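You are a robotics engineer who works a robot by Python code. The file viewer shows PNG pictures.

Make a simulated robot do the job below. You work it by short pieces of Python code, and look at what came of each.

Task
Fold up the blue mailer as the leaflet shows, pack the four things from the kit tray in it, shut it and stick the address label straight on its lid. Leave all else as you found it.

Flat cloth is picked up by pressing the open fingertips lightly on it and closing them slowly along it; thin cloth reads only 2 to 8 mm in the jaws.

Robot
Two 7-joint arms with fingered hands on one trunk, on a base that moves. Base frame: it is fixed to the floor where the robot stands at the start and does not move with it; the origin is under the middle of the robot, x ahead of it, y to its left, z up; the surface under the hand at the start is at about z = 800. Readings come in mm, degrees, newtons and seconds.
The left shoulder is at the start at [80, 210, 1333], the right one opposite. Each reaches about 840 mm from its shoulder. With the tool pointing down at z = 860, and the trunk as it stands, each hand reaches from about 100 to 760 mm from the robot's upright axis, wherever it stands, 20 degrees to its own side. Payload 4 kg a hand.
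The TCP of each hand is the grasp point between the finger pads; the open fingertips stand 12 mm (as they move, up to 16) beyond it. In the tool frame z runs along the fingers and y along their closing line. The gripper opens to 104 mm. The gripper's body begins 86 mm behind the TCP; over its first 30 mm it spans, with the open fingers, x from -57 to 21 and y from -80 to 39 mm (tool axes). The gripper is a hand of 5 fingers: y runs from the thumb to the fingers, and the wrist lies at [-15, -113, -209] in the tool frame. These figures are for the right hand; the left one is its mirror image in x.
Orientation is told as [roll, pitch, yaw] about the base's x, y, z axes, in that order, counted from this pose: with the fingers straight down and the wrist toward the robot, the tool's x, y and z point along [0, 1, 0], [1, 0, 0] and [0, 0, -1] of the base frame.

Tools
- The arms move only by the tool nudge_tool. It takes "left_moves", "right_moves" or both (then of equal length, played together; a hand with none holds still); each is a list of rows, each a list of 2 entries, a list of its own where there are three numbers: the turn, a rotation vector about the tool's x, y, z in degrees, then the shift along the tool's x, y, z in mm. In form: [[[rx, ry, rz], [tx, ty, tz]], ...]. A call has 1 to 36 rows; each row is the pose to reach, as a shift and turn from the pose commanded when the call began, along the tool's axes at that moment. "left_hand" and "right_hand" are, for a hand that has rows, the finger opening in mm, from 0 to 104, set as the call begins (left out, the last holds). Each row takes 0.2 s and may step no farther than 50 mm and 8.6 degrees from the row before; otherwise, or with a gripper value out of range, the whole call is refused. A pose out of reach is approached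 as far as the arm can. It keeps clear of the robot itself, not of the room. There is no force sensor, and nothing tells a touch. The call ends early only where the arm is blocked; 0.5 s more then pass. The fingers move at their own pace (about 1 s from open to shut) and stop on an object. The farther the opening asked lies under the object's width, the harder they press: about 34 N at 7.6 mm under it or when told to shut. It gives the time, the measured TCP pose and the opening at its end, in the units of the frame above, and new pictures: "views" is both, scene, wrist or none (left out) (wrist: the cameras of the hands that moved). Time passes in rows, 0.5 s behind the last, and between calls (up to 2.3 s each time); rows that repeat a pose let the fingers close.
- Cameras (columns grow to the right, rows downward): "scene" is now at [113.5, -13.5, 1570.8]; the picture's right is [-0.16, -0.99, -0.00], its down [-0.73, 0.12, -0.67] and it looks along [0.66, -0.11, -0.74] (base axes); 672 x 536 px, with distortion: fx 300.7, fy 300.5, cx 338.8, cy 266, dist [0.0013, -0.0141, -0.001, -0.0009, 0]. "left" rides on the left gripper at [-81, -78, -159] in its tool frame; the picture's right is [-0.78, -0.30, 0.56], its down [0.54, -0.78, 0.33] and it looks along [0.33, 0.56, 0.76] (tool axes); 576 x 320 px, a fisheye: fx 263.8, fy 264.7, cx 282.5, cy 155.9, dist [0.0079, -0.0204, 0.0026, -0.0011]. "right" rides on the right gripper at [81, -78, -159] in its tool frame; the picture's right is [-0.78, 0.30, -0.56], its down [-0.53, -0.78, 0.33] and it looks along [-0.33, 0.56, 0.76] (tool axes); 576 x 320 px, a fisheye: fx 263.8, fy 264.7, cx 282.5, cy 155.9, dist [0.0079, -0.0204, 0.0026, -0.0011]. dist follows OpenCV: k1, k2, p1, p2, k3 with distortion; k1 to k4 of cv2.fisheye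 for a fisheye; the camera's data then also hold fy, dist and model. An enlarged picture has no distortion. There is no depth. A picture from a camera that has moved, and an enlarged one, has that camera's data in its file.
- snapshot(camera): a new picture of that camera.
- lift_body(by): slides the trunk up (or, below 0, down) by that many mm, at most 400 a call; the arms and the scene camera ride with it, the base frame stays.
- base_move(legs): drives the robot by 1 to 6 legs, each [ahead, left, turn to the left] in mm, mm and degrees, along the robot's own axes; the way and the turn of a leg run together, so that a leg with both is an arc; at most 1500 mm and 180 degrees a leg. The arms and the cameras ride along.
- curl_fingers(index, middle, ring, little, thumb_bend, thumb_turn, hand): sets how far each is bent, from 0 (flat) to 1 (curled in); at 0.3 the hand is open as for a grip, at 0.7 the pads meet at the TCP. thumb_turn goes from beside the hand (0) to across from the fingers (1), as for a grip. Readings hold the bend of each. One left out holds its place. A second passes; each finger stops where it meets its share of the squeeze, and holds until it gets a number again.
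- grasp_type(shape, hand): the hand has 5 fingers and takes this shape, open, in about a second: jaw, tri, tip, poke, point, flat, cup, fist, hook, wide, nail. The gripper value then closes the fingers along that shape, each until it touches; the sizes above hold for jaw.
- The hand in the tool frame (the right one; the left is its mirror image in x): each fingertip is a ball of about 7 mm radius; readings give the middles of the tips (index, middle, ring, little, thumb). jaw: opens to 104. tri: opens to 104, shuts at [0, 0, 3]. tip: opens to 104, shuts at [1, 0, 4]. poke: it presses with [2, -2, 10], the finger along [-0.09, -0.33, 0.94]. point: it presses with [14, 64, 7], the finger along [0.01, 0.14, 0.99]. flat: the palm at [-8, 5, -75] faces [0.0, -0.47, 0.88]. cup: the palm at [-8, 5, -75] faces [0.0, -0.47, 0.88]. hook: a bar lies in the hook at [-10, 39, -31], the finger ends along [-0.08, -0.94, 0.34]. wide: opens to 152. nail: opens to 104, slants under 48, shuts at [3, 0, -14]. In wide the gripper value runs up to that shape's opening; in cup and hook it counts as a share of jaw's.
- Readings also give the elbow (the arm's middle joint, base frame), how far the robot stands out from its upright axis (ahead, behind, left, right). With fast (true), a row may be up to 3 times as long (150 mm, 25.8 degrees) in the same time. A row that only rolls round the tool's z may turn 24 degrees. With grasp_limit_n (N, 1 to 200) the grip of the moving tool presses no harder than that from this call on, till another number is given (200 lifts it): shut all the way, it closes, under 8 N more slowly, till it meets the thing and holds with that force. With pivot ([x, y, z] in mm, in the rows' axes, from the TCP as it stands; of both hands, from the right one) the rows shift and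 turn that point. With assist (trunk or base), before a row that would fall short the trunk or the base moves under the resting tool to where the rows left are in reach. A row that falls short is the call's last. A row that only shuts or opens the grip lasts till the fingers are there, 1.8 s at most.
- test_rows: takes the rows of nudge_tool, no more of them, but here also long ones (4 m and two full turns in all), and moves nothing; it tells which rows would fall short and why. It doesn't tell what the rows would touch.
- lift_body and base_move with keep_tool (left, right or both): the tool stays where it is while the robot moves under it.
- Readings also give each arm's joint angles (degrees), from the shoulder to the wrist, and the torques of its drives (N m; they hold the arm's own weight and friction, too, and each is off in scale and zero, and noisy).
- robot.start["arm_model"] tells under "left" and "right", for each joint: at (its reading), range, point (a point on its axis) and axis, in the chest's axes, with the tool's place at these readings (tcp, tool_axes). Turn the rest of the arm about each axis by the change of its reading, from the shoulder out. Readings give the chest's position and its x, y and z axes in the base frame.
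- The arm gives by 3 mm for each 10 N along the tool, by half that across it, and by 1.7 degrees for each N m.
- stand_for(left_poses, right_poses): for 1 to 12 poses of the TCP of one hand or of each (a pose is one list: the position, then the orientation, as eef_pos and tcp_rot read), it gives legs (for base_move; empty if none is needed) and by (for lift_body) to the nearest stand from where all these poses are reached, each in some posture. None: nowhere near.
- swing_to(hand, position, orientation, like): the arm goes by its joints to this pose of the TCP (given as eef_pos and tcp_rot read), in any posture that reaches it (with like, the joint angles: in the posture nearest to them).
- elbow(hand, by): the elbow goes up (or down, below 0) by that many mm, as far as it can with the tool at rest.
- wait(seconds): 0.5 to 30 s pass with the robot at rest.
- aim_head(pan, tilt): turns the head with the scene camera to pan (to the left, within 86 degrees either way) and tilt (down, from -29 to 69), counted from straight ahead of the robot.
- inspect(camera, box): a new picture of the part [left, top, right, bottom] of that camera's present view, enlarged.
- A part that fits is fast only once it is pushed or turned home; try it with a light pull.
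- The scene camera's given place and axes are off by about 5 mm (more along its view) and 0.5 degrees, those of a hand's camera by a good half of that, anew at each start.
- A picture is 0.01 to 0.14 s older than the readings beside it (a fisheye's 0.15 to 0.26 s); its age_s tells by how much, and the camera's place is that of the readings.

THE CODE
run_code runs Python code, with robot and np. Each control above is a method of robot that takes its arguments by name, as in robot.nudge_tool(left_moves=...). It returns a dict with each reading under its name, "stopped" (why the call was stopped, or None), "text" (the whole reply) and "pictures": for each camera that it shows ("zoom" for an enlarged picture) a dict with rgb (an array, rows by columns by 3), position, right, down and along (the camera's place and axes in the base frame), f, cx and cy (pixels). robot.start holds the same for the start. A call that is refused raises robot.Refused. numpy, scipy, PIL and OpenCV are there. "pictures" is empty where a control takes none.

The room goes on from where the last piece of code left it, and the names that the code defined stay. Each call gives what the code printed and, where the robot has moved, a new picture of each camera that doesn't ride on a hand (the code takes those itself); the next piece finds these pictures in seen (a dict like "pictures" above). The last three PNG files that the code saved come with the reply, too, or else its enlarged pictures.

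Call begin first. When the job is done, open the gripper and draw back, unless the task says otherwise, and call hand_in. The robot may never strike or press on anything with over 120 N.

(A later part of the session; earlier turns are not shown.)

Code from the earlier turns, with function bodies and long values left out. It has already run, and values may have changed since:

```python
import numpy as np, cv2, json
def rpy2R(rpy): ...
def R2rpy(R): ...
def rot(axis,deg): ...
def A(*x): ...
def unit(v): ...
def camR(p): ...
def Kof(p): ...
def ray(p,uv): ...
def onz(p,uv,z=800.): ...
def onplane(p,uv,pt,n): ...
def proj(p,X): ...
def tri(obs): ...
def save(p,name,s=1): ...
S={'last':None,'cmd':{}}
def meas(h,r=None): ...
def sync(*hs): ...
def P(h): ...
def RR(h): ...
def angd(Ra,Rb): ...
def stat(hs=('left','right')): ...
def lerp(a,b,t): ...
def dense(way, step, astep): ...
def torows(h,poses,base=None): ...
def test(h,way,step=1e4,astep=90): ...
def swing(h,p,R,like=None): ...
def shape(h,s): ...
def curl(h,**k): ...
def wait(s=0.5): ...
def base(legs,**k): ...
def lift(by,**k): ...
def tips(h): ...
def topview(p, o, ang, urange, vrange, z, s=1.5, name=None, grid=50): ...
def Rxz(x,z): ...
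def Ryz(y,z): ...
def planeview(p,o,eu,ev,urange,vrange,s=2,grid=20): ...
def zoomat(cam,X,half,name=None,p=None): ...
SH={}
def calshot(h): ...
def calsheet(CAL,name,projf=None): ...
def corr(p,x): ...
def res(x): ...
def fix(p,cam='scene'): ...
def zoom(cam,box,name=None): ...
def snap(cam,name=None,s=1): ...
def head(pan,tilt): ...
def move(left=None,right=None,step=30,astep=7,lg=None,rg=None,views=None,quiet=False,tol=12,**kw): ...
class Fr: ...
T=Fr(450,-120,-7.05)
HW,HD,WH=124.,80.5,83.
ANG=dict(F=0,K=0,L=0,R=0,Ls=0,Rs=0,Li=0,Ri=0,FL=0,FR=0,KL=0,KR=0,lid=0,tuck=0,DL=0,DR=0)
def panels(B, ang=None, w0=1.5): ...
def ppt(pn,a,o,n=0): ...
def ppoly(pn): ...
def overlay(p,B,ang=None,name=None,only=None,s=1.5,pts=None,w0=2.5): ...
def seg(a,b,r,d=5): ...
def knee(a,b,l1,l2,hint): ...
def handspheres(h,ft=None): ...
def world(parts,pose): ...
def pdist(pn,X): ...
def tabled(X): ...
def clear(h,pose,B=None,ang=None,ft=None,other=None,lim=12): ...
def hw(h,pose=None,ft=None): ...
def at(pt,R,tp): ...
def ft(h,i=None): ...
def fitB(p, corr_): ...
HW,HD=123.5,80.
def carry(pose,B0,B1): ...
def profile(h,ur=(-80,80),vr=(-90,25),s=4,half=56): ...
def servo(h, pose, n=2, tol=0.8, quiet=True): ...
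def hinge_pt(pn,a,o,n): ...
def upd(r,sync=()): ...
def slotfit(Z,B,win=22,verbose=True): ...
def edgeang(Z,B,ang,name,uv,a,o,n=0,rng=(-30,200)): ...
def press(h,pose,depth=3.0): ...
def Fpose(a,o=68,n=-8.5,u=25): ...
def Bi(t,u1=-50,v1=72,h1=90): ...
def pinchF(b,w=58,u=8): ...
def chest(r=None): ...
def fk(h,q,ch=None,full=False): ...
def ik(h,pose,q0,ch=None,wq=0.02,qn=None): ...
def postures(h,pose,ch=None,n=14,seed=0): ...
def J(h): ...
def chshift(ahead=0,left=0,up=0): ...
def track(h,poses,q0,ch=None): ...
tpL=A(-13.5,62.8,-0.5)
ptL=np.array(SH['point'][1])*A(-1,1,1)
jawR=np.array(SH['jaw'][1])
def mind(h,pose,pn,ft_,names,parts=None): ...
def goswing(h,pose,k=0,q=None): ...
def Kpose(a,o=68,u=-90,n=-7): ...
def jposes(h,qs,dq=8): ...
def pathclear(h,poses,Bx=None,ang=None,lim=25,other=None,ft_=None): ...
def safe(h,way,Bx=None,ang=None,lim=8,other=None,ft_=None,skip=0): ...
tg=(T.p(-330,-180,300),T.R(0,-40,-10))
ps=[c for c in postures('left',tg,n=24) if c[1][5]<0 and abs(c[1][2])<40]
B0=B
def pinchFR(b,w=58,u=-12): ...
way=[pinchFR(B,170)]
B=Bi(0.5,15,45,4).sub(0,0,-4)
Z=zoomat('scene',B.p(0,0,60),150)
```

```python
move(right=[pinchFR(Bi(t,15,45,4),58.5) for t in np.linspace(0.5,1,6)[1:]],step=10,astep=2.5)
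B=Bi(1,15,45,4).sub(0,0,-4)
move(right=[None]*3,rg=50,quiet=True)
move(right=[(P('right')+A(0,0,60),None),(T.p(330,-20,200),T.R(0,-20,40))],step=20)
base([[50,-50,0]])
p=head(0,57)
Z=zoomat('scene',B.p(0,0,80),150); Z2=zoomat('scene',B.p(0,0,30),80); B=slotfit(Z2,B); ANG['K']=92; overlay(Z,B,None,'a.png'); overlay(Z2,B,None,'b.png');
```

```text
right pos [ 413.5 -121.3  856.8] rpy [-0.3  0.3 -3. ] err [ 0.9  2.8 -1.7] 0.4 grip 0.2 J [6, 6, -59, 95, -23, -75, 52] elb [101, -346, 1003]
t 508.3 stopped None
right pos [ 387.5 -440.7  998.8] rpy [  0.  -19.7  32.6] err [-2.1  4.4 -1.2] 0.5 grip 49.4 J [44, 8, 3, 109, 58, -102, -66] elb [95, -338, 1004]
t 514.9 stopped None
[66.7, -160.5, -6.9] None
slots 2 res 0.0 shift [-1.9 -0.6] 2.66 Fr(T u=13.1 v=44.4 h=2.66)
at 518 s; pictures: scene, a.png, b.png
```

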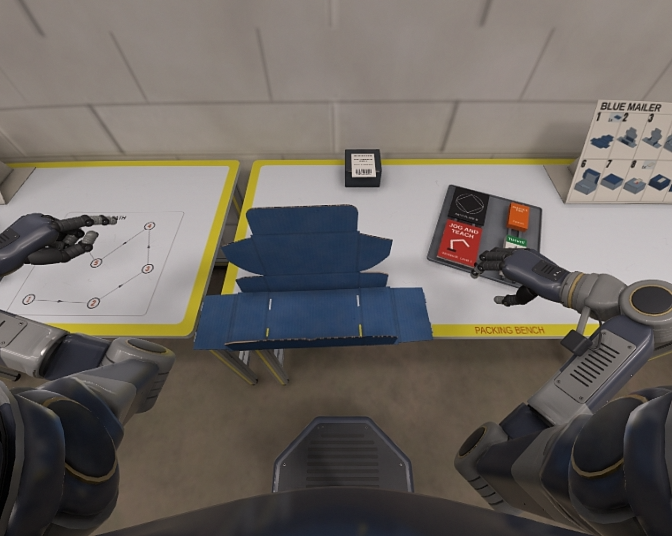

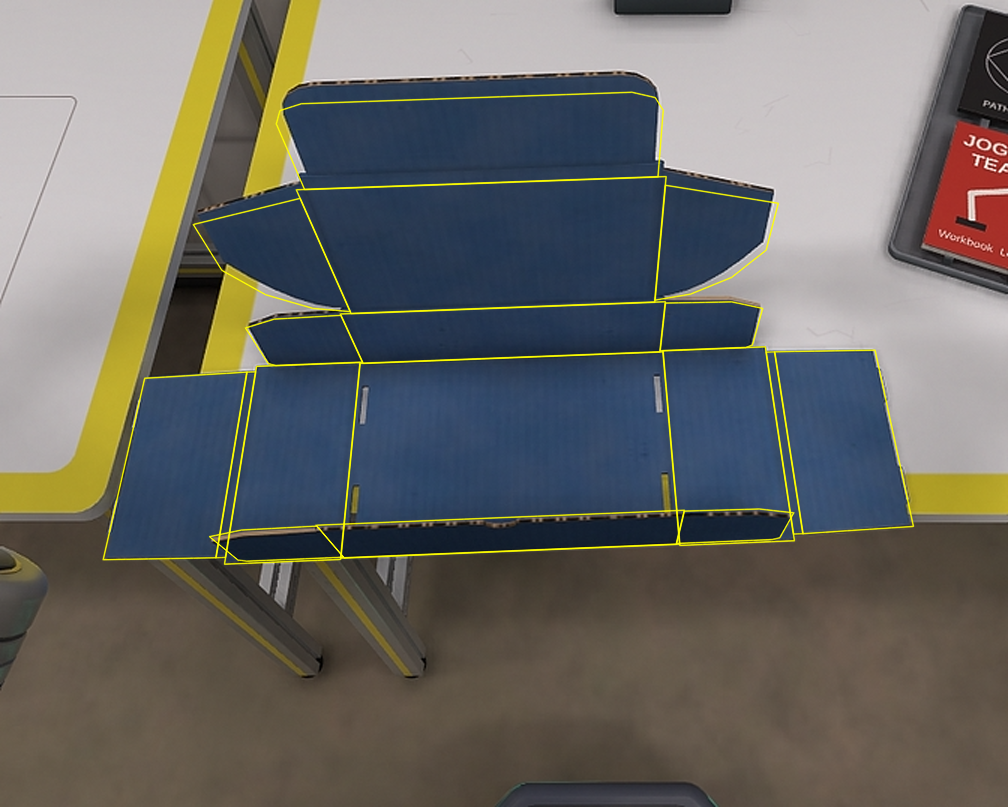

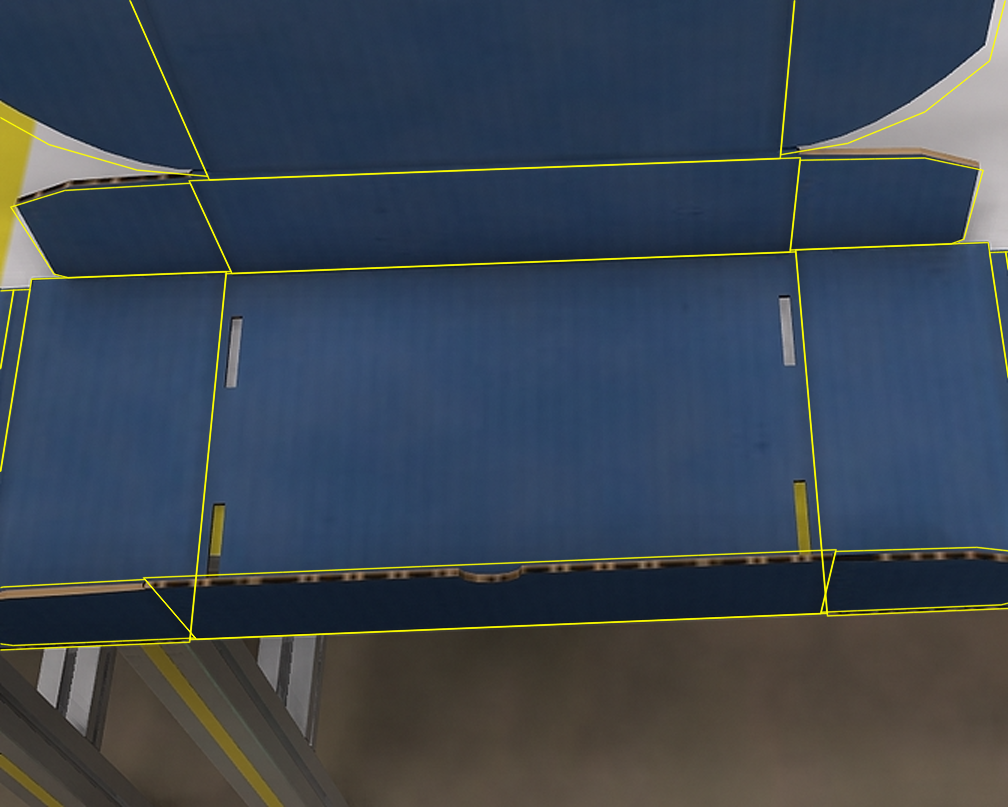

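```python
ANG.update(K=91,lid=-2,F=86.5)
ptR=np.array(SH['point'][1]); tpR=A(13.5,62.8,-0.5); jawL=jawR*A(-1,1,1)
PT={'right':ptR,'left':ptL}; TP={'right':tpR,'left':tpL}; JAW={'right':jawR,'left':jawL}
# the tray with its things, as a low slab for clearance checks
TRAY=np.array([(333,225),(612,115),(742,430),(462,543)],float)
_tabled=tabled
def tabled(X):
    d=_tabled(X); pn=(T.p(0,0,0),T.d(1,0,0),T.d(0,1,0),T.d(0,0,1),TRAY); Xc=X.copy(); Xc[:,2]=np.maximum(X[:,2]-45,800)
    return np.minimum(d,pdist(pn,Xc)+1.5)
def holdpose(h,u=40,v=16,yaw=78):
    sg=1 if h=='right' else -1
    return (B.p(sg*u,v,13.5),B.R(0,0,sg*yaw))
for v in (10,16,22):
    for yaw in (70,80,88):
        hp=holdpose('left',40,v,yaw); pn=panels(B,{'F':134})
        print(v,yaw,round(mind('left',hp,pn,jawL,['F','FL','FR']),1),round(mind('left',hp,pn,jawL,['K','KL','lid','DL','tuck']),1))
def earpose(nm,a,r_=54,hgt=46,pit=-44):
    h='right' if nm[1]=='R' else 'left'; sg=1 if h=='right' else -1
    pn=panels(B,{nm:a})[nm]; pt=ppt(pn,hgt,r_,-8.5)
    yaw=np.interp(a,[0,90,140],[35,80,90]) if nm[0]=='F' else np.interp(a,[0,45,90,140],[100,92,80,70])
    return at(pt,B.R(0,pit,sg*yaw),TP[h])
hp=holdpose('left',40,16,82)
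for nm in ('FR','KR'):
    for a in (-12,0,20,45,70,90,115,138):
        ang={nm:max(a,0)}
        if nm=='KR': ang['FR']=92
        print(nm,a,clear('right',earpose(nm,a),B,ang,ptR,other=hw('left',hp,jawL),lim=14))
```

```text
10 70 -1.7 -7.6
10 80 3.6 0.9
10 88 8.8 7.4
16 70 2.9 -11.3
16 80 8.9 -5.1
16 88 14.3 1.4
22 70 8.1 -11.3
22 80 14.4 -11.0
22 88 20.0 -4.6
FR -12 index/FR:11
FR 0 index/FR:-0
FR 20 index/FR:-0
FR 45 index/FR:-0
FR 70 index/FR:-0
FR 90 index/FR:-0
FR 115 index/FR:-0
FR 138 index/FR:-0
KR -12 wrist/table:-17 palm/table:5 index/KR:11
KR 0 wrist/table:-18 index/KR:-0 palm/table:5
KR 20 wrist/table:-18 index/KR:-0
KR 45 wrist/table:-6 index/KR:-0
KR 70 index/KR:-0
KR 90 index/KR:-0
KR 115 index/KR:-0
KR 138 index/KR:-0
at 518 s; pictures: none, as the robot has not moved
```

```python
def earpose(nm,a,r_=54,hgt=50):
    h='right' if nm[1]=='R' else 'left'; sg=1 if h=='right' else -1
    pn=panels(B,{nm:a})[nm]; pt=ppt(pn,hgt,r_,-8.5)
    if nm[0]=='F': yaw=np.interp(a,[0,90,140],[35,80,90]); pit=-44
    else: yaw=np.interp(a,[0,45,90,140],[92,84,74,66]); pit=np.interp(a,[0,45,90],[-36,-38,-44])
    return at(pt,B.R(0,pit,sg*yaw),TP[h])
hp=holdpose('left',40,10,88)
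for a in (-12,0,20,45,70,90,115,138):
    print(a,clear('right',earpose('KR',a),B,{'KR':max(a,0),'FR':92},ptR,other=hw('left',hp,jawL),lim=16))
shape('left','jaw'); shape('right','point'); sync()
def hold(h,hp,depth=7,via=None):
    way=(via or [])+[(hp[0]+A(0,0,110),hp[1]),(hp[0]+A(0,0,14),hp[1])]
    safe(h,way,B,lim=4,other=hw('left' if h=='right' else 'right'))
    move(**{h:way},quiet=True); servo(h,(hp[0]+A(0,0,9),hp[1])); press(h,hp,depth)
hold('left',hp)
def Fpose(a,h='right',o=66,n=-8.5,u=30): return at(ppt(panels(B,{'F':a})['F'],u,o,n),B.R(0,np.interp(a,[70,90,135],[-45,-42,-22]),0),TP[h])
for a in (70,90,110,134): print(a,clear('right',Fpose(a),B,{'F':max(a,86)},other=hw('left'),lim=14))
print(test('right',[(Fpose(65)[0]+A(0,0,60),Fpose(65)[1])]+[Fpose(a) for a in (65,90,110,134)]))
```

```text
-12 index/KR:10 thumb/KR:15
0 index/KR:-1 thumb/KR:12
20 index/KR:-0
45 index/KR:-0
70 index/KR:-0
90 index/KR:-0
115 index/KR:-0
138 index/KR:-0 thumb/FR:15
of
33
(12, 'ring/DL:2')
(13, 'ring/DL:0')
(14, 'little/DL:-2 ring/DL:3')
(15, 'little/DL:-6')
(16, 'little/DL:-6 little/lid:-3')
(17, 'little/lid:-5 little/tuck:-4 little/DL:-1')
(18, 'little/lid:-3 little/tuck:-1')
(19, 'little/lid:-1 little/tuck:2')
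(20, 'little/lid:1')
(21, 'little/lid:2')
Traceback (most recent call last):
  File "code64", line 16, in <module>
    hold('left',hp)
    ~~~~^^^^^^^^^^^
  File "code64", line 14, in hold
    safe(h,way,B,lim=4,other=hw('left' if h=='right' else 'right'))
    ~~~~^^^^^^^^^^^^^^^^^^^^^^^^^^^^^^^^^^^^^^^^^^^^^^^^^^^^^^^^^^^
  File "code51", line 4, in safe
    if bad: print('of',len(d),*bad[:12],sep='\n'); raise RuntimeError('path not clear')
                                                   ^^^^^^^^^^^^^^^^^^^^^^^^^^^^^^^^^^^^
RuntimeError: path not clear
at 520 s; pictures: scene
```

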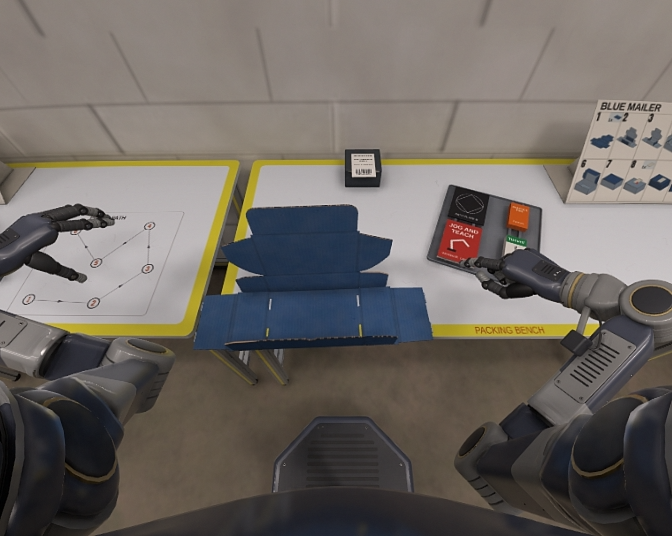

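```python
def hold(h,hp,depth=7,via=None):
    way=(via or [])+[(hp[0]+B.d(0,-20,110),hp[1]),(hp[0]+B.d(0,-10,30),hp[1]),(hp[0]+A(0,0,14),hp[1])]
    safe(h,way,B,lim=3,other=hw('left' if h=='right' else 'right'))
    move(**{h:way},quiet=True); servo(h,(hp[0]+A(0,0,9),hp[1])); press(h,hp,depth)
hold('left',hp,via=[(B.p(-280,-30,170),B.R(0,-10,-80))]); stat()
def Fpose(a,h='right',o=66,n=-8.5,u=30): return at(ppt(panels(B,{'F':a})['F'],u,o,n),B.R(0,np.interp(a,[70,90,135],[-45,-42,-22]),0),TP[h])
for a in (70,90,110,134): print(a,clear('right',Fpose(a),B,{'F':max(a,86)},other=hw('left'),lim=14))
print(test('right',[(Fpose(65)[0]+A(0,0,60),Fpose(65)[1])]+[Fpose(a) for a in (65,90,110,134)]))
```

```text
press left z 12.2 over cmd 5.7 tips [10.6 10.9 12.7 32.8  8.6] [-0.75, 4.53, -0.79, 0.89, -0.93, 0.26, -0.14]
left pos [506.7 -99.9 812.2] rpy [  0.5  -1.3 -92.2] err [ 1.2 -0.6  5.7] 1.4 grip 98.2 J [50, 24, -68, 75, 60, -74, -78] elb [247, 133, 1028]
right pos [ 429.8 -497.4  997.9] rpy [  0.  -20.   32.4] err [-2.3 -2.1 -0.1] 0.1 grip 96.1 J [44, 8, 3, 109, 58, -102, -66] elb [138, -392, 1003]
t 527.0 stopped None
70 
90 index/F:0
110 index/F:-0
134 index/F:-0
right hand would fall short: row 1, 2, 3, 4, 5 (row 1: the arm would meet the robot's body; short by 123.0 mm and 15.0 degrees; another posture of the arm reaches the last pose; with assist the robot looks for a place from which the rows are in reach)
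right fingertips at the last pose, as now bent (base frame): [[448.0, -165.0, 855.0], [361.0, -182.0, 881.0], [355.0, -197.0, 886.0], [352.0, -209.0, 889.0], [409.0, -158.0, 868.0]]
at 527 s; pictures: scene
```

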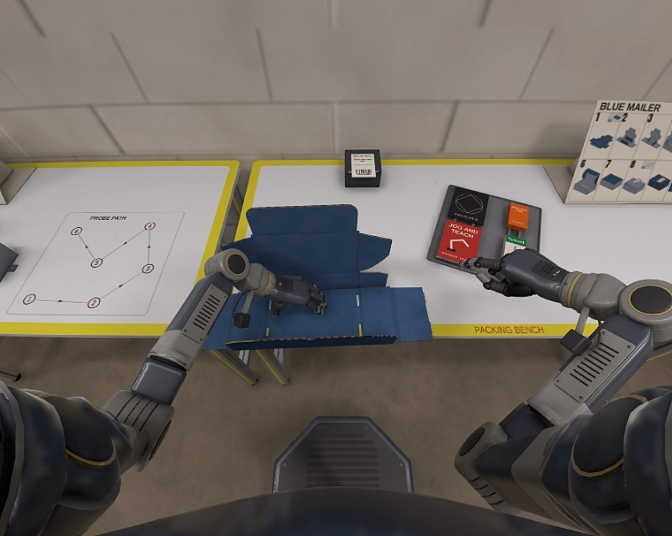

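```python
def Fpose(a,h='right',o=66,n=-8.5,u=45): return at(ppt(panels(B,{'F':a})['F'],u,o,n),B.R(0,np.interp(a,[70,90,135],[-38,-35,-22]),40),TP[h])
for a in (70,90,110,134): print(a,clear('right',Fpose(a),B,{'F':max(a,86)},other=hw('left'),lim=14))
way=[(Fpose(68)[0]+B.d(60,-20,80),Fpose(68)[1]),Fpose(68)]
safe('right',way,B,other=hw('left'),lim=5); print(test('right',way+[Fpose(a) for a in (90,110,134)]))
move(right=way); servo('right',Fpose(72))
r=move(right=[Fpose(a) for a in (86,100,112,124,134)],step=8); print(B.inv(tips('right')[0]),ft('right',0))
Z=zoomat('scene',B.p(0,0,30),90); overlay(Z,B,{'F':133},'a.png',only=['F','FL','FR','base'])
r=move(right=[Fpose(a) for a in (120,105,90,72)],step=10); wait(1)
Z=zoomat('scene',B.p(0,0,30),90); overlay(Z,B,{'F':91},'b.png',only=['F','FL','FR','base']);
```

```text
70 
90 index/F:1 little/FR:10 little/F:11
110 index/F:1 little/FR:14
134 index/F:0
every row is in reach
right fingertips at the last pose, as now bent (base frame): [[447.0, -180.0, 855.0], [391.0, -250.0, 881.0], [396.0, -265.0, 886.0], [402.0, -276.0, 889.0], [413.0, -200.0, 868.0]]
right pos [ 341.5 -214.2  820. ] rpy [ -0.2 -37.9  35.8] err [-3.1  0.1 -0.5] 0.2 grip 96.1 J [24, -41, -9, 91, 93, -53, -128] elb [-56, -275, 1090]
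t 531.7 stopped None
right pos [ 409.9 -226.8  831.5] rpy [ -0.1 -22.8  35.6] err [ 0.3 -1.9  0.9] 0.5 grip 0.0 J [24, -30, -21, 100, 53, -42, -83] elb [-18, -301, 1051]
t 536.4 stopped None
[ 46.7 -39.8  55.2] [13.6 62.7  0.6]
right pos [ 349.3 -216.   822.1] rpy [  0.4 -37.8  34.9] err [ 0.7 -1.3 -0.7] 0.6 grip 95.8 J [22, -40, -10, 92, 94, -51, -126] elb [-58, -281, 1086]
t 540.4 stopped None
at 543 s; pictures: scene, a.png, b.png
```

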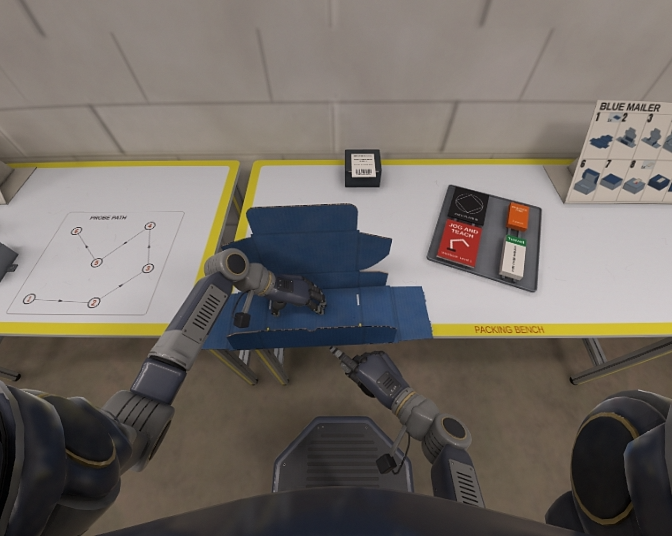

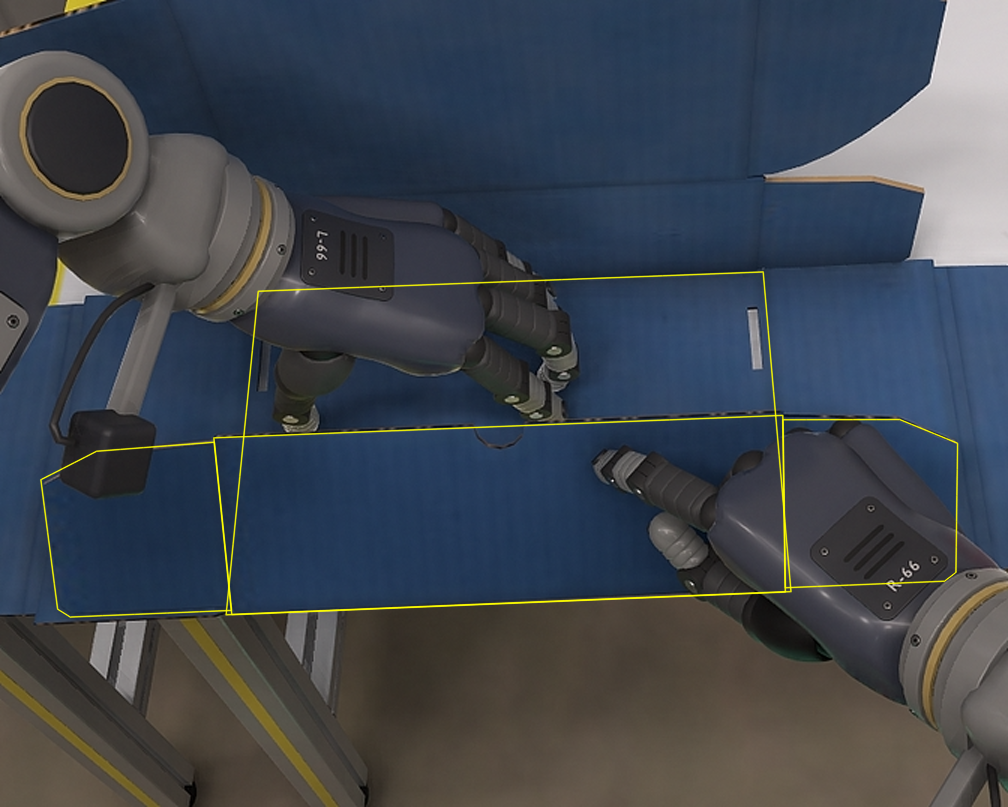

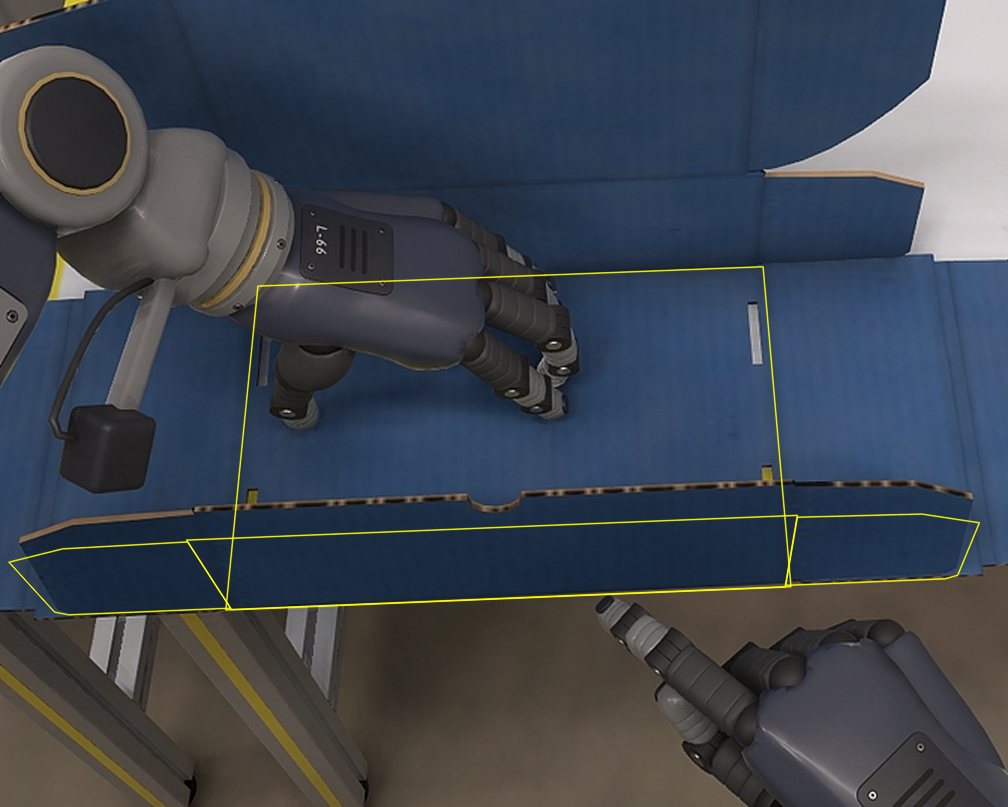

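```python
ANG['F']=102
def Fin(a,u=75,o=71): return at(ppt(panels(B,{'F':a})['F'],u,o,8.5),B.R(0,5,35),tpR)
way=[(P('right')+A(0,0,70),None),(Fin(116)[0]+A(0,0,45),Fin(116)[1]),Fin(116)]
safe('right',way,B,other=hw('left'),lim=4)
for a in (102,85,70): print(a,clear('right',Fin(a),B,{'F':a},other=hw('left')))
print(test('right',way+[Fin(70)]))
move(right=way,step=20); servo('right',Fin(113))
def Fmeas(Z,B,nm='F',uu=(-60,60),rng=(70,125),ang=None):
    # angle at which the brown cut edge of a wall is seen
    im=np.asarray(Z['rgb']).astype(float); br=np.clip(im[...,0]-0.75*im[...,2],0,40); sc=[]
    ts=np.arange(rng[0],rng[1],0.25)
    for t in ts:
        d=dict(ang or {}); d[nm]=t; pn=panels(B,d)[nm]
        X=np.array([ppt(pn,a,WH,-0.5) for a in np.r_[np.arange(-110,-15,2),np.arange(15,110,2)]]); uv=proj(Z,X).astype(np.float32)
        sc.append(np.median(cv2.remap(cv2.GaussianBlur(br,(0,0),1.2).astype(np.float32),uv[None,:,0],uv[None,:,1],cv2.INTER_LINEAR)))
    return ts[int(np.argmax(sc))],round(float(max(sc)),1)
print('before',Fmeas(Z,B))
move(right=[Fin(a) for a in (100,88,76)],step=8,quiet=True); print(B.inv(tips('right')[0]))
Z=zoomat('scene',B.p(0,0,30),90); print('bent',Fmeas(Z,B,rng=(60,125))); overlay(Z,B,{'F':76},'a.png',only=['F','FL','FR','base'])
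move(right=[Fin(a) for a in (90,112)],step=8,quiet=True); wait(1)
Z=zoomat('scene',B.p(0,0,30),90); print('rest',Fmeas(Z,B)); overlay(Z,B,{'F':91},'b.png',only=['F','FL','FR','base']);
```

```text
of
17
(16, 'thumb/F:-1')
Traceback (most recent call last):
  File "code67", line 5, in <module>
    safe('right',way,B,other=hw('left'),lim=4)
    ~~~~^^^^^^^^^^^^^^^^^^^^^^^^^^^^^^^^^^^^^^
  File "code51", line 4, in safe
    if bad: print('of',len(d),*bad[:12],sep='\n'); raise RuntimeError('path not clear')
                                                   ^^^^^^^^^^^^^^^^^^^^^^^^^^^^^^^^^^^^
RuntimeError: path not clear
at 543 s; pictures: none, as the robot has not moved
```

```python
def Fin(a,u=75,hh=72): 
    t=np.radians(a); return at(B.p(u,-HD-(hh-1.5)/np.tan(t)+8.5/np.sin(t),hh),B.R(0,8,35),tpR)
way=[(P('right')+A(0,0,70),None),(Fin(112)[0]+A(0,0,45),Fin(112)[1]),Fin(112)]
safe('right',way,B,other=hw('left'),lim=4)
for a in (102,85,70): print(a,clear('right',Fin(a),B,{'F':a},other=hw('left')))
print(test('right',way+[Fin(70)]))
move(right=way,step=20); servo('right',Fin(111))
def Fmeas(Z,B,nm='F',uu=(-60,60),rng=(70,125),ang=None):
    # angle at which the brown cut edge of a wall is seen
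    im=np.asarray(Z['rgb']).astype(float); br=np.clip(im[...,0]-0.75*im[...,2],0,40); sc=[]
    ts=np.arange(rng[0],rng[1],0.25)
    for t in ts:
        d=dict(ang or {}); d[nm]=t; pn=panels(B,d)[nm]
        X=np.array([ppt(pn,a,WH,-0.5) for a in np.r_[np.arange(-110,-15,2),np.arange(15,110,2)]]); uv=proj(Z,X).astype(np.float32)
        sc.append(np.median(cv2.remap(cv2.GaussianBlur(br,(0,0),1.2).astype(np.float32),uv[None,:,0],uv[None,:,1],cv2.INTER_LINEAR)))
    return ts[int(np.argmax(sc))],round(float(max(sc)),1)
print('before',Fmeas(Z,B))
move(right=[Fin(a) for a in (100,88,76)],step=8,quiet=True); print(B.inv(tips('right')[0]))
Z=zoomat('scene',B.p(0,0,30),90); print('bent',Fmeas(Z,B,rng=(70,125))); overlay(Z,B,{'F':76},'a.png',only=['F','FL','FR','base'])
move(right=[Fin(a) for a in (90,111)],step=8,quiet=True); wait(1)
Z=zoomat('scene',B.p(0,0,30),90); print('rest',Fmeas(Z,B)); overlay(Z,B,{'F':91},'b.png',only=['F','FL','FR','base']);
```

```text
102 index/F:-2
85 index/F:-0
70 index/F:-1
every row is in reach
right fingertips at the last pose, as now bent (base frame): [[391.0, -206.0, 870.0], [350.0, -258.0, 936.0], [356.0, -272.0, 943.0], [363.0, -282.0, 946.0], [365.0, -217.0, 901.0]]
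right pos [ 396.7 -254.9  879.9] rpy [ 0.3  8.1 30.2] err [-1.1 -1.6 -0.3] 0.5 grip 95.8 J [27, -14, -44, 113, 2, -76, -23] elb [45, -340, 1015]
t 549.4 stopped None
before (np.float64(71.0), 28.7)
[ 74.3 -87.1  73.8]
bent (np.float64(70.25), 30.8)
rest (np.float64(70.0), 32.4)
at 562 s; pictures: scene, a.png, b.png
```

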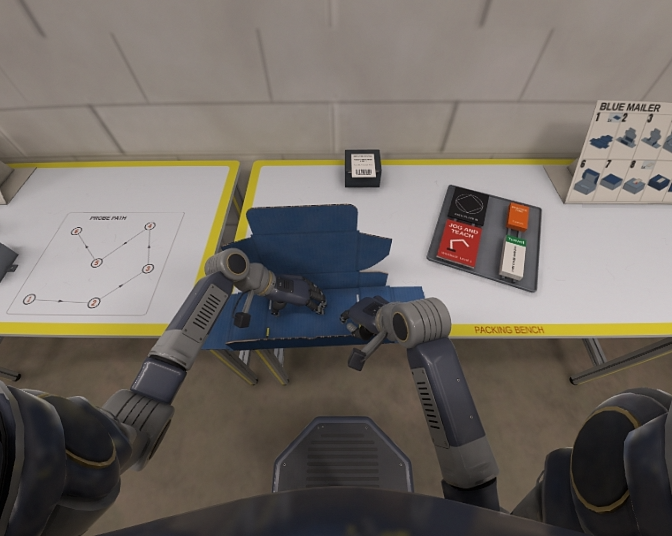

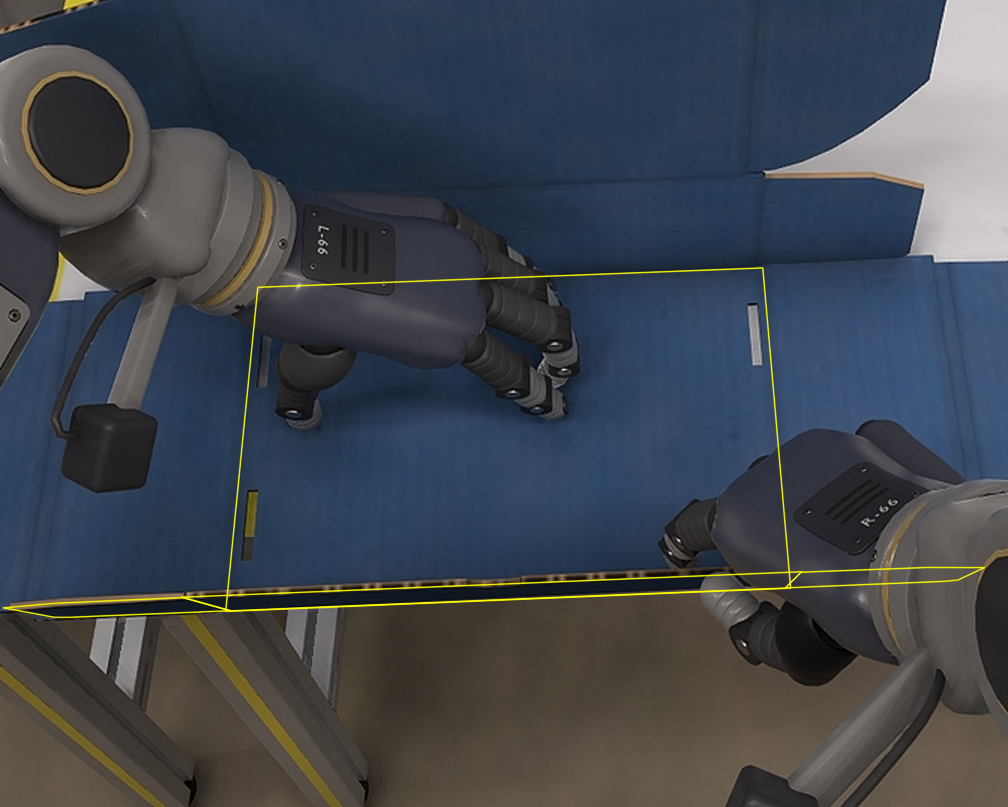

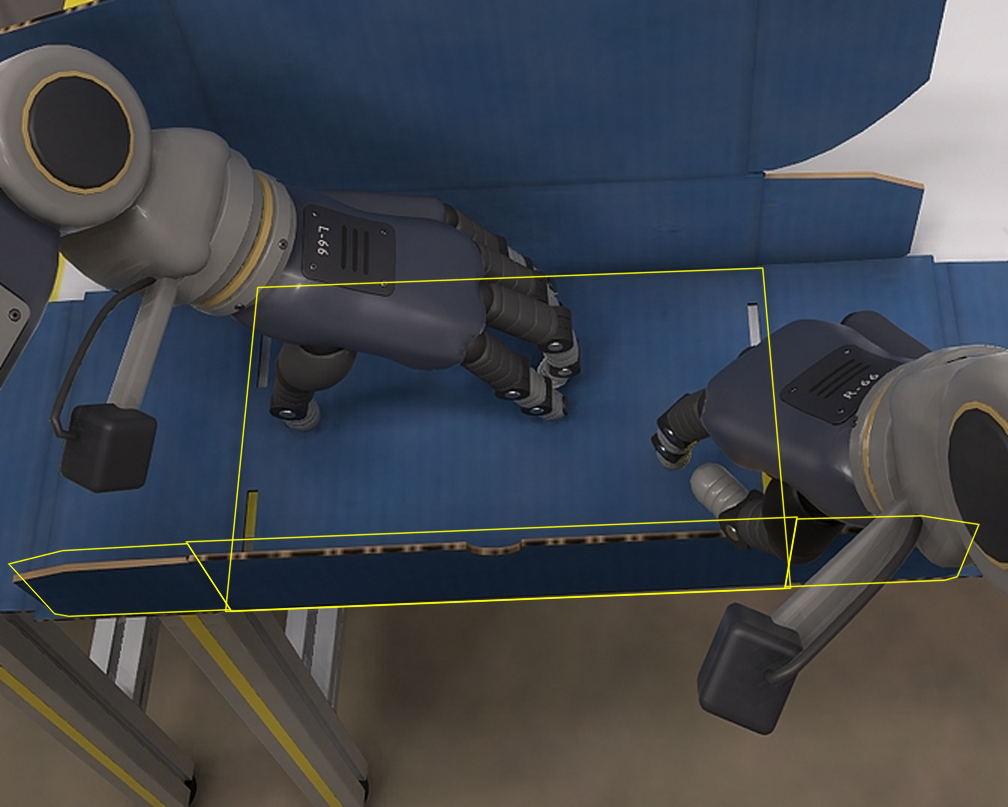

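```python
ANG['F']=87.5
print(Fmeas(Z,B,rng=(80,125)))
way=[(P('right')+A(0,0,40),None),(Fpose(70)[0]+A(0,0,70),Fpose(70)[1]),Fpose(70)]
safe('right',way,B,other=hw('left'),lim=4); move(right=way,step=25); servo('right',Fpose(74))
for tgt in (100,):
    move(right=[Fpose(a) for a in (86,tgt)],step=8,quiet=True)
    Z=zoomat('scene',B.p(0,0,30),90); print('bent',Fmeas(Z,B,rng=(80,125)))
    move(right=[Fpose(a) for a in (86,74)],step=8,quiet=True); wait(1)
    Z=zoomat('scene',B.p(0,0,30),90); print('rest',Fmeas(Z,B,rng=(80,125)))
overlay(Z,B,{'F':91},'b.png',only=['F','FL','FR','base']);
```

```text
(np.float64(87.75), 28.3)
right pos [ 346.  -212.5  820.2] rpy [  0.3 -38.2  35.2] err [-0.6  1.9 -1.4] 0.4 grip 0.0 J [7, -39, -8, 91, 106, -41, -130] elb [-69, -333, 1082]
t 567.4 stopped None
bent (np.float64(99.75), 27.5)
rest (np.float64(99.0), 28.6)
at 577 s; pictures: scene, b.png
```

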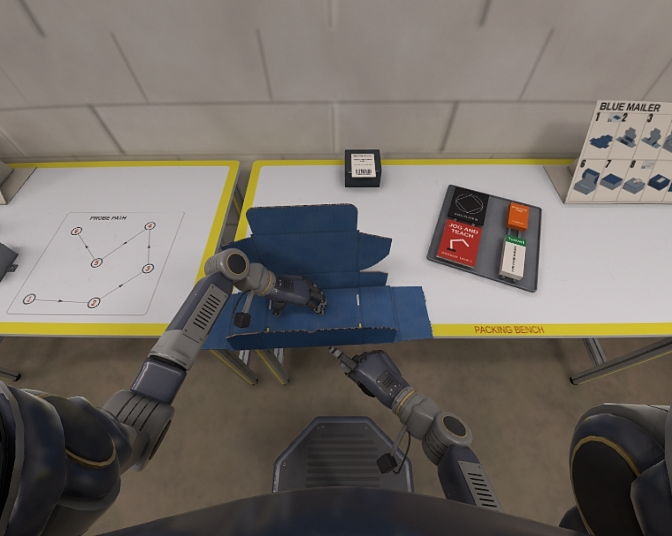

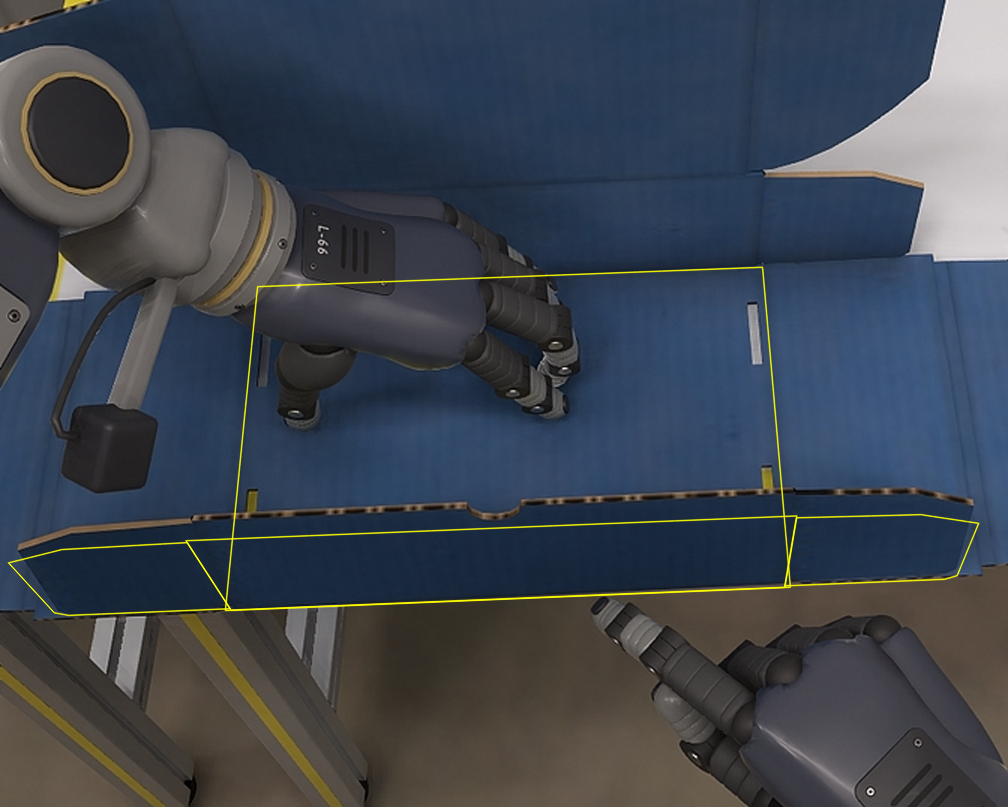

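```python
ANG['F']=99
way=[(P('right')+A(0,0,70),None),(Fin(110)[0]+A(0,0,45),Fin(110)[1]),Fin(110)]
safe('right',way,B,other=hw('left'),lim=4); move(right=way,step=25,quiet=True); servo('right',Fin(108))
move(right=[Fin(a) for a in (100,88.5)],step=5,quiet=True); move(right=[Fin(105)],step=8,quiet=True)
Z=zoomat('scene',B.p(0,0,30),90); a_=Fmeas(Z,B,rng=(80,125)); print('rest',a_); ANG['F']=a_[0]
way=[(P('right')+A(0,0,45),None),(earpose('FR',-20)[0]+A(0,0,90),earpose('FR',-20)[1]),earpose('FR',-20)]
safe('right',way,B,other=hw('left'),lim=4); print(test('right',way+[earpose('FR',a) for a in (0,45,90,135)]))
```

```text
rest (np.float64(88.75), 28.3)
every row is in reach
right fingertips at the last pose, as now bent (base frame): [[449.0, -222.0, 853.0], [464.0, -314.0, 845.0], [479.0, -322.0, 847.0], [490.0, -326.0, 850.0], [441.0, -264.0, 849.0]]
at 591 s; pictures: scene, 496_zoom.png
```

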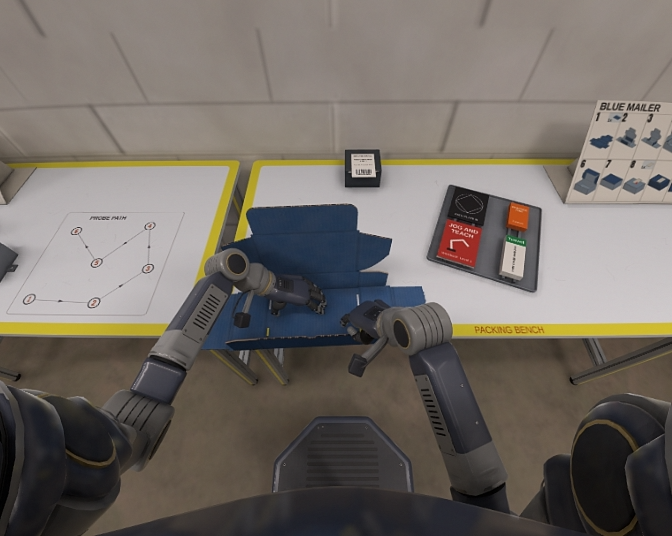

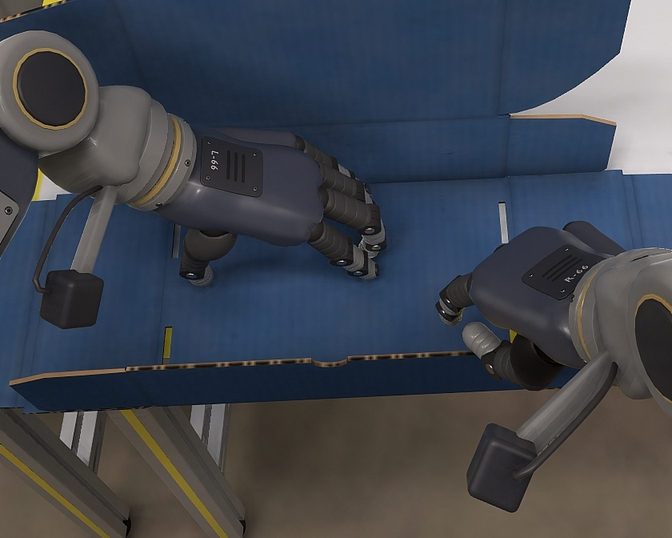

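```python
move(right=way,step=25,quiet=True); servo('right',earpose('FR',-14))
ANG['F']=90
move(right=[earpose('FR',a) for a in (0,15,30,45,60,75,90,105,118,130)],step=8); print(B.inv(tips('right')[0]),ft('right',0))
Z=zoomat('scene',B.p(70,0,30),70); overlay(Z,B,{'FR':130},'a.png',only=['F','FR','base'])
move(right=[earpose('FR',a) for a in (115,100,85,68)],step=10); wait(1)
Z=zoomat('scene',B.p(70,0,30),70); overlay(Z,B,{'FR':90},'b.png',only=['F','FR','base']);
```

```text
right pos [ 461.7 -276.4  809.4] rpy [  0.4 -45.3  83.9] err [ 1.  -1.9  1.9] 1.4 grip 0.0 J [1, 21, 26, 38, 61, -103, -125] elb [218, -383, 1018]
t 603.7 stopped None
[ 95.4 -36.8  54.9] [18.  63.3 -0.6]
right pos [ 443.  -332.6  807.6] rpy [ -0.2 -44.1  64.9] err [ 2.  -1.8  0.1] 0.2 grip 95.9 J [2, 7, 32, 56, 72, -97, -120] elb [146, -370, 1004]
t 607.8 stopped None
at 610 s; pictures: scene, a.png, b.png
```

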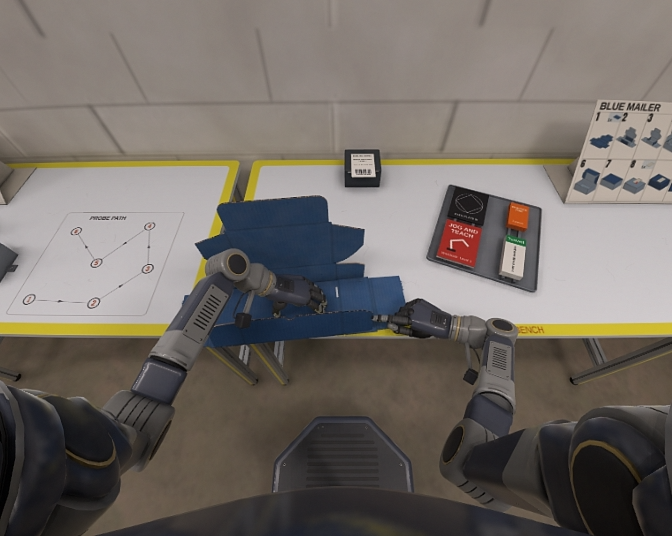

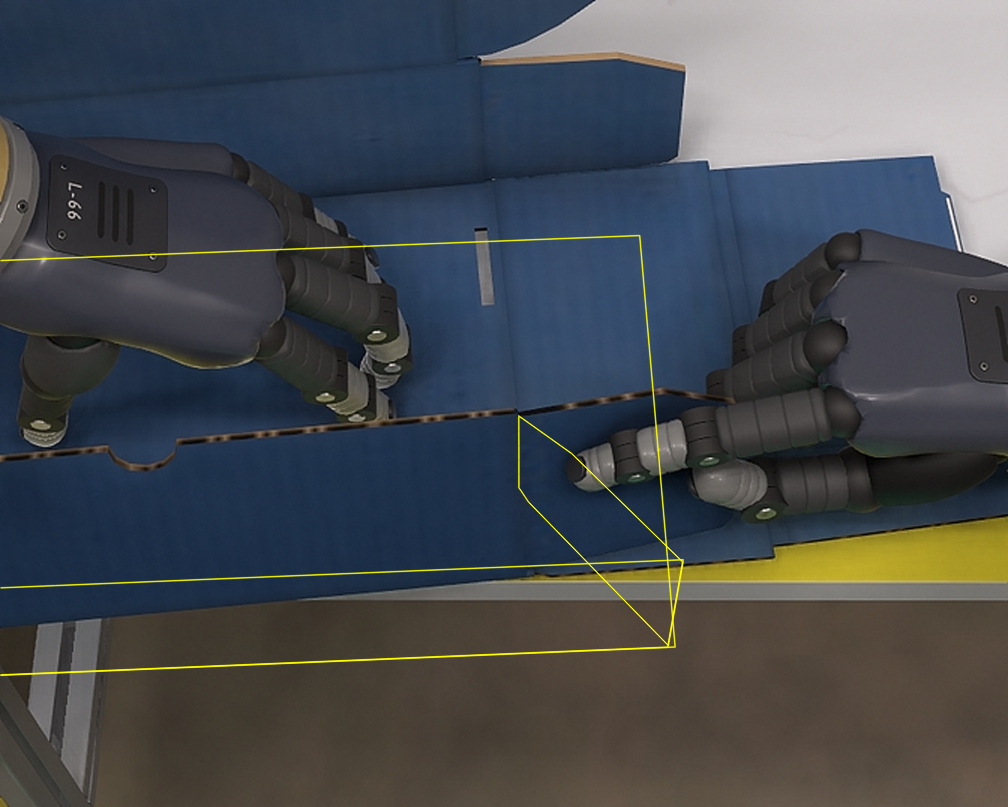

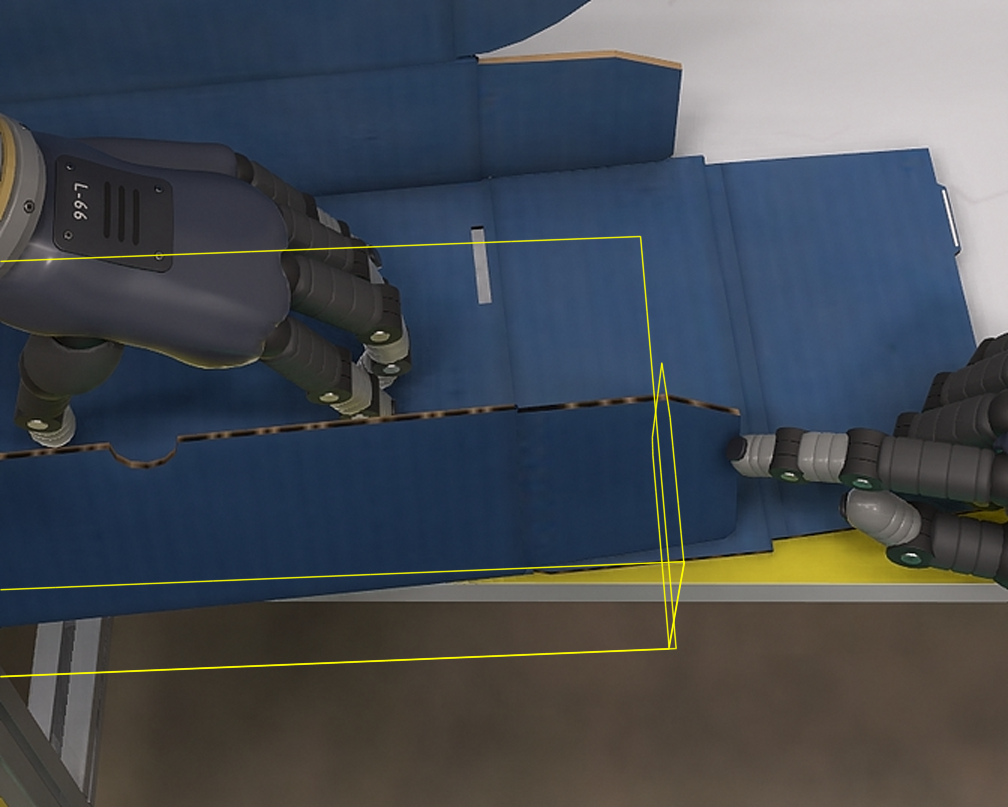

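```python
print(S['last']['left_joint torques'],B.inv(tips('left')))
move(right=[(P('right')+B.d(30,-15,20),None),(P('right')+B.d(60,-40,120),None)],step=15,quiet=True)
snap('left','c.png',1.5)
move(left=[(P('left')+A(0,0,20),None),(P('left')+A(0,0,120),None),(P('left')+B.d(-230,-30,170),B.R(0,-10,-80))],step=15,quiet=True); sync()
B=B.sub(-52,18,2.5)
Z=zoomat('scene',B.p(0,0,30),90); B=slotfit(Z,B); a_=Fmeas(Z,B,rng=(80,135)); print(a_); ANG['F']=a_[0]; overlay(Z,B,None,'b.png',only=['F','FR','FL','base','K','KR','KL'])
Z=zoomat('scene',B.p(0,0,80),150); overlay(Z,B,None,'a.png');
```

```text
[0.3, 5.45, -0.68, -0.28, -1.84, -0.57, -0.15] [[ 22.4   7.9  11. ]
 [ 23.2  24.2  10.3]
 [ 23.5  42.2  13.5]
 [ 18.4  56.9  33.5]
 [-92.2   9.    9.7]]
slots 2 res 0.0 shift [0.3 3. ] 1.03 Fr(T u=-39.7 v=63.0 h=6.19)
(np.float64(100.0), 28.5)
at 627 s; pictures: scene, c.png, b.png, a.png
```

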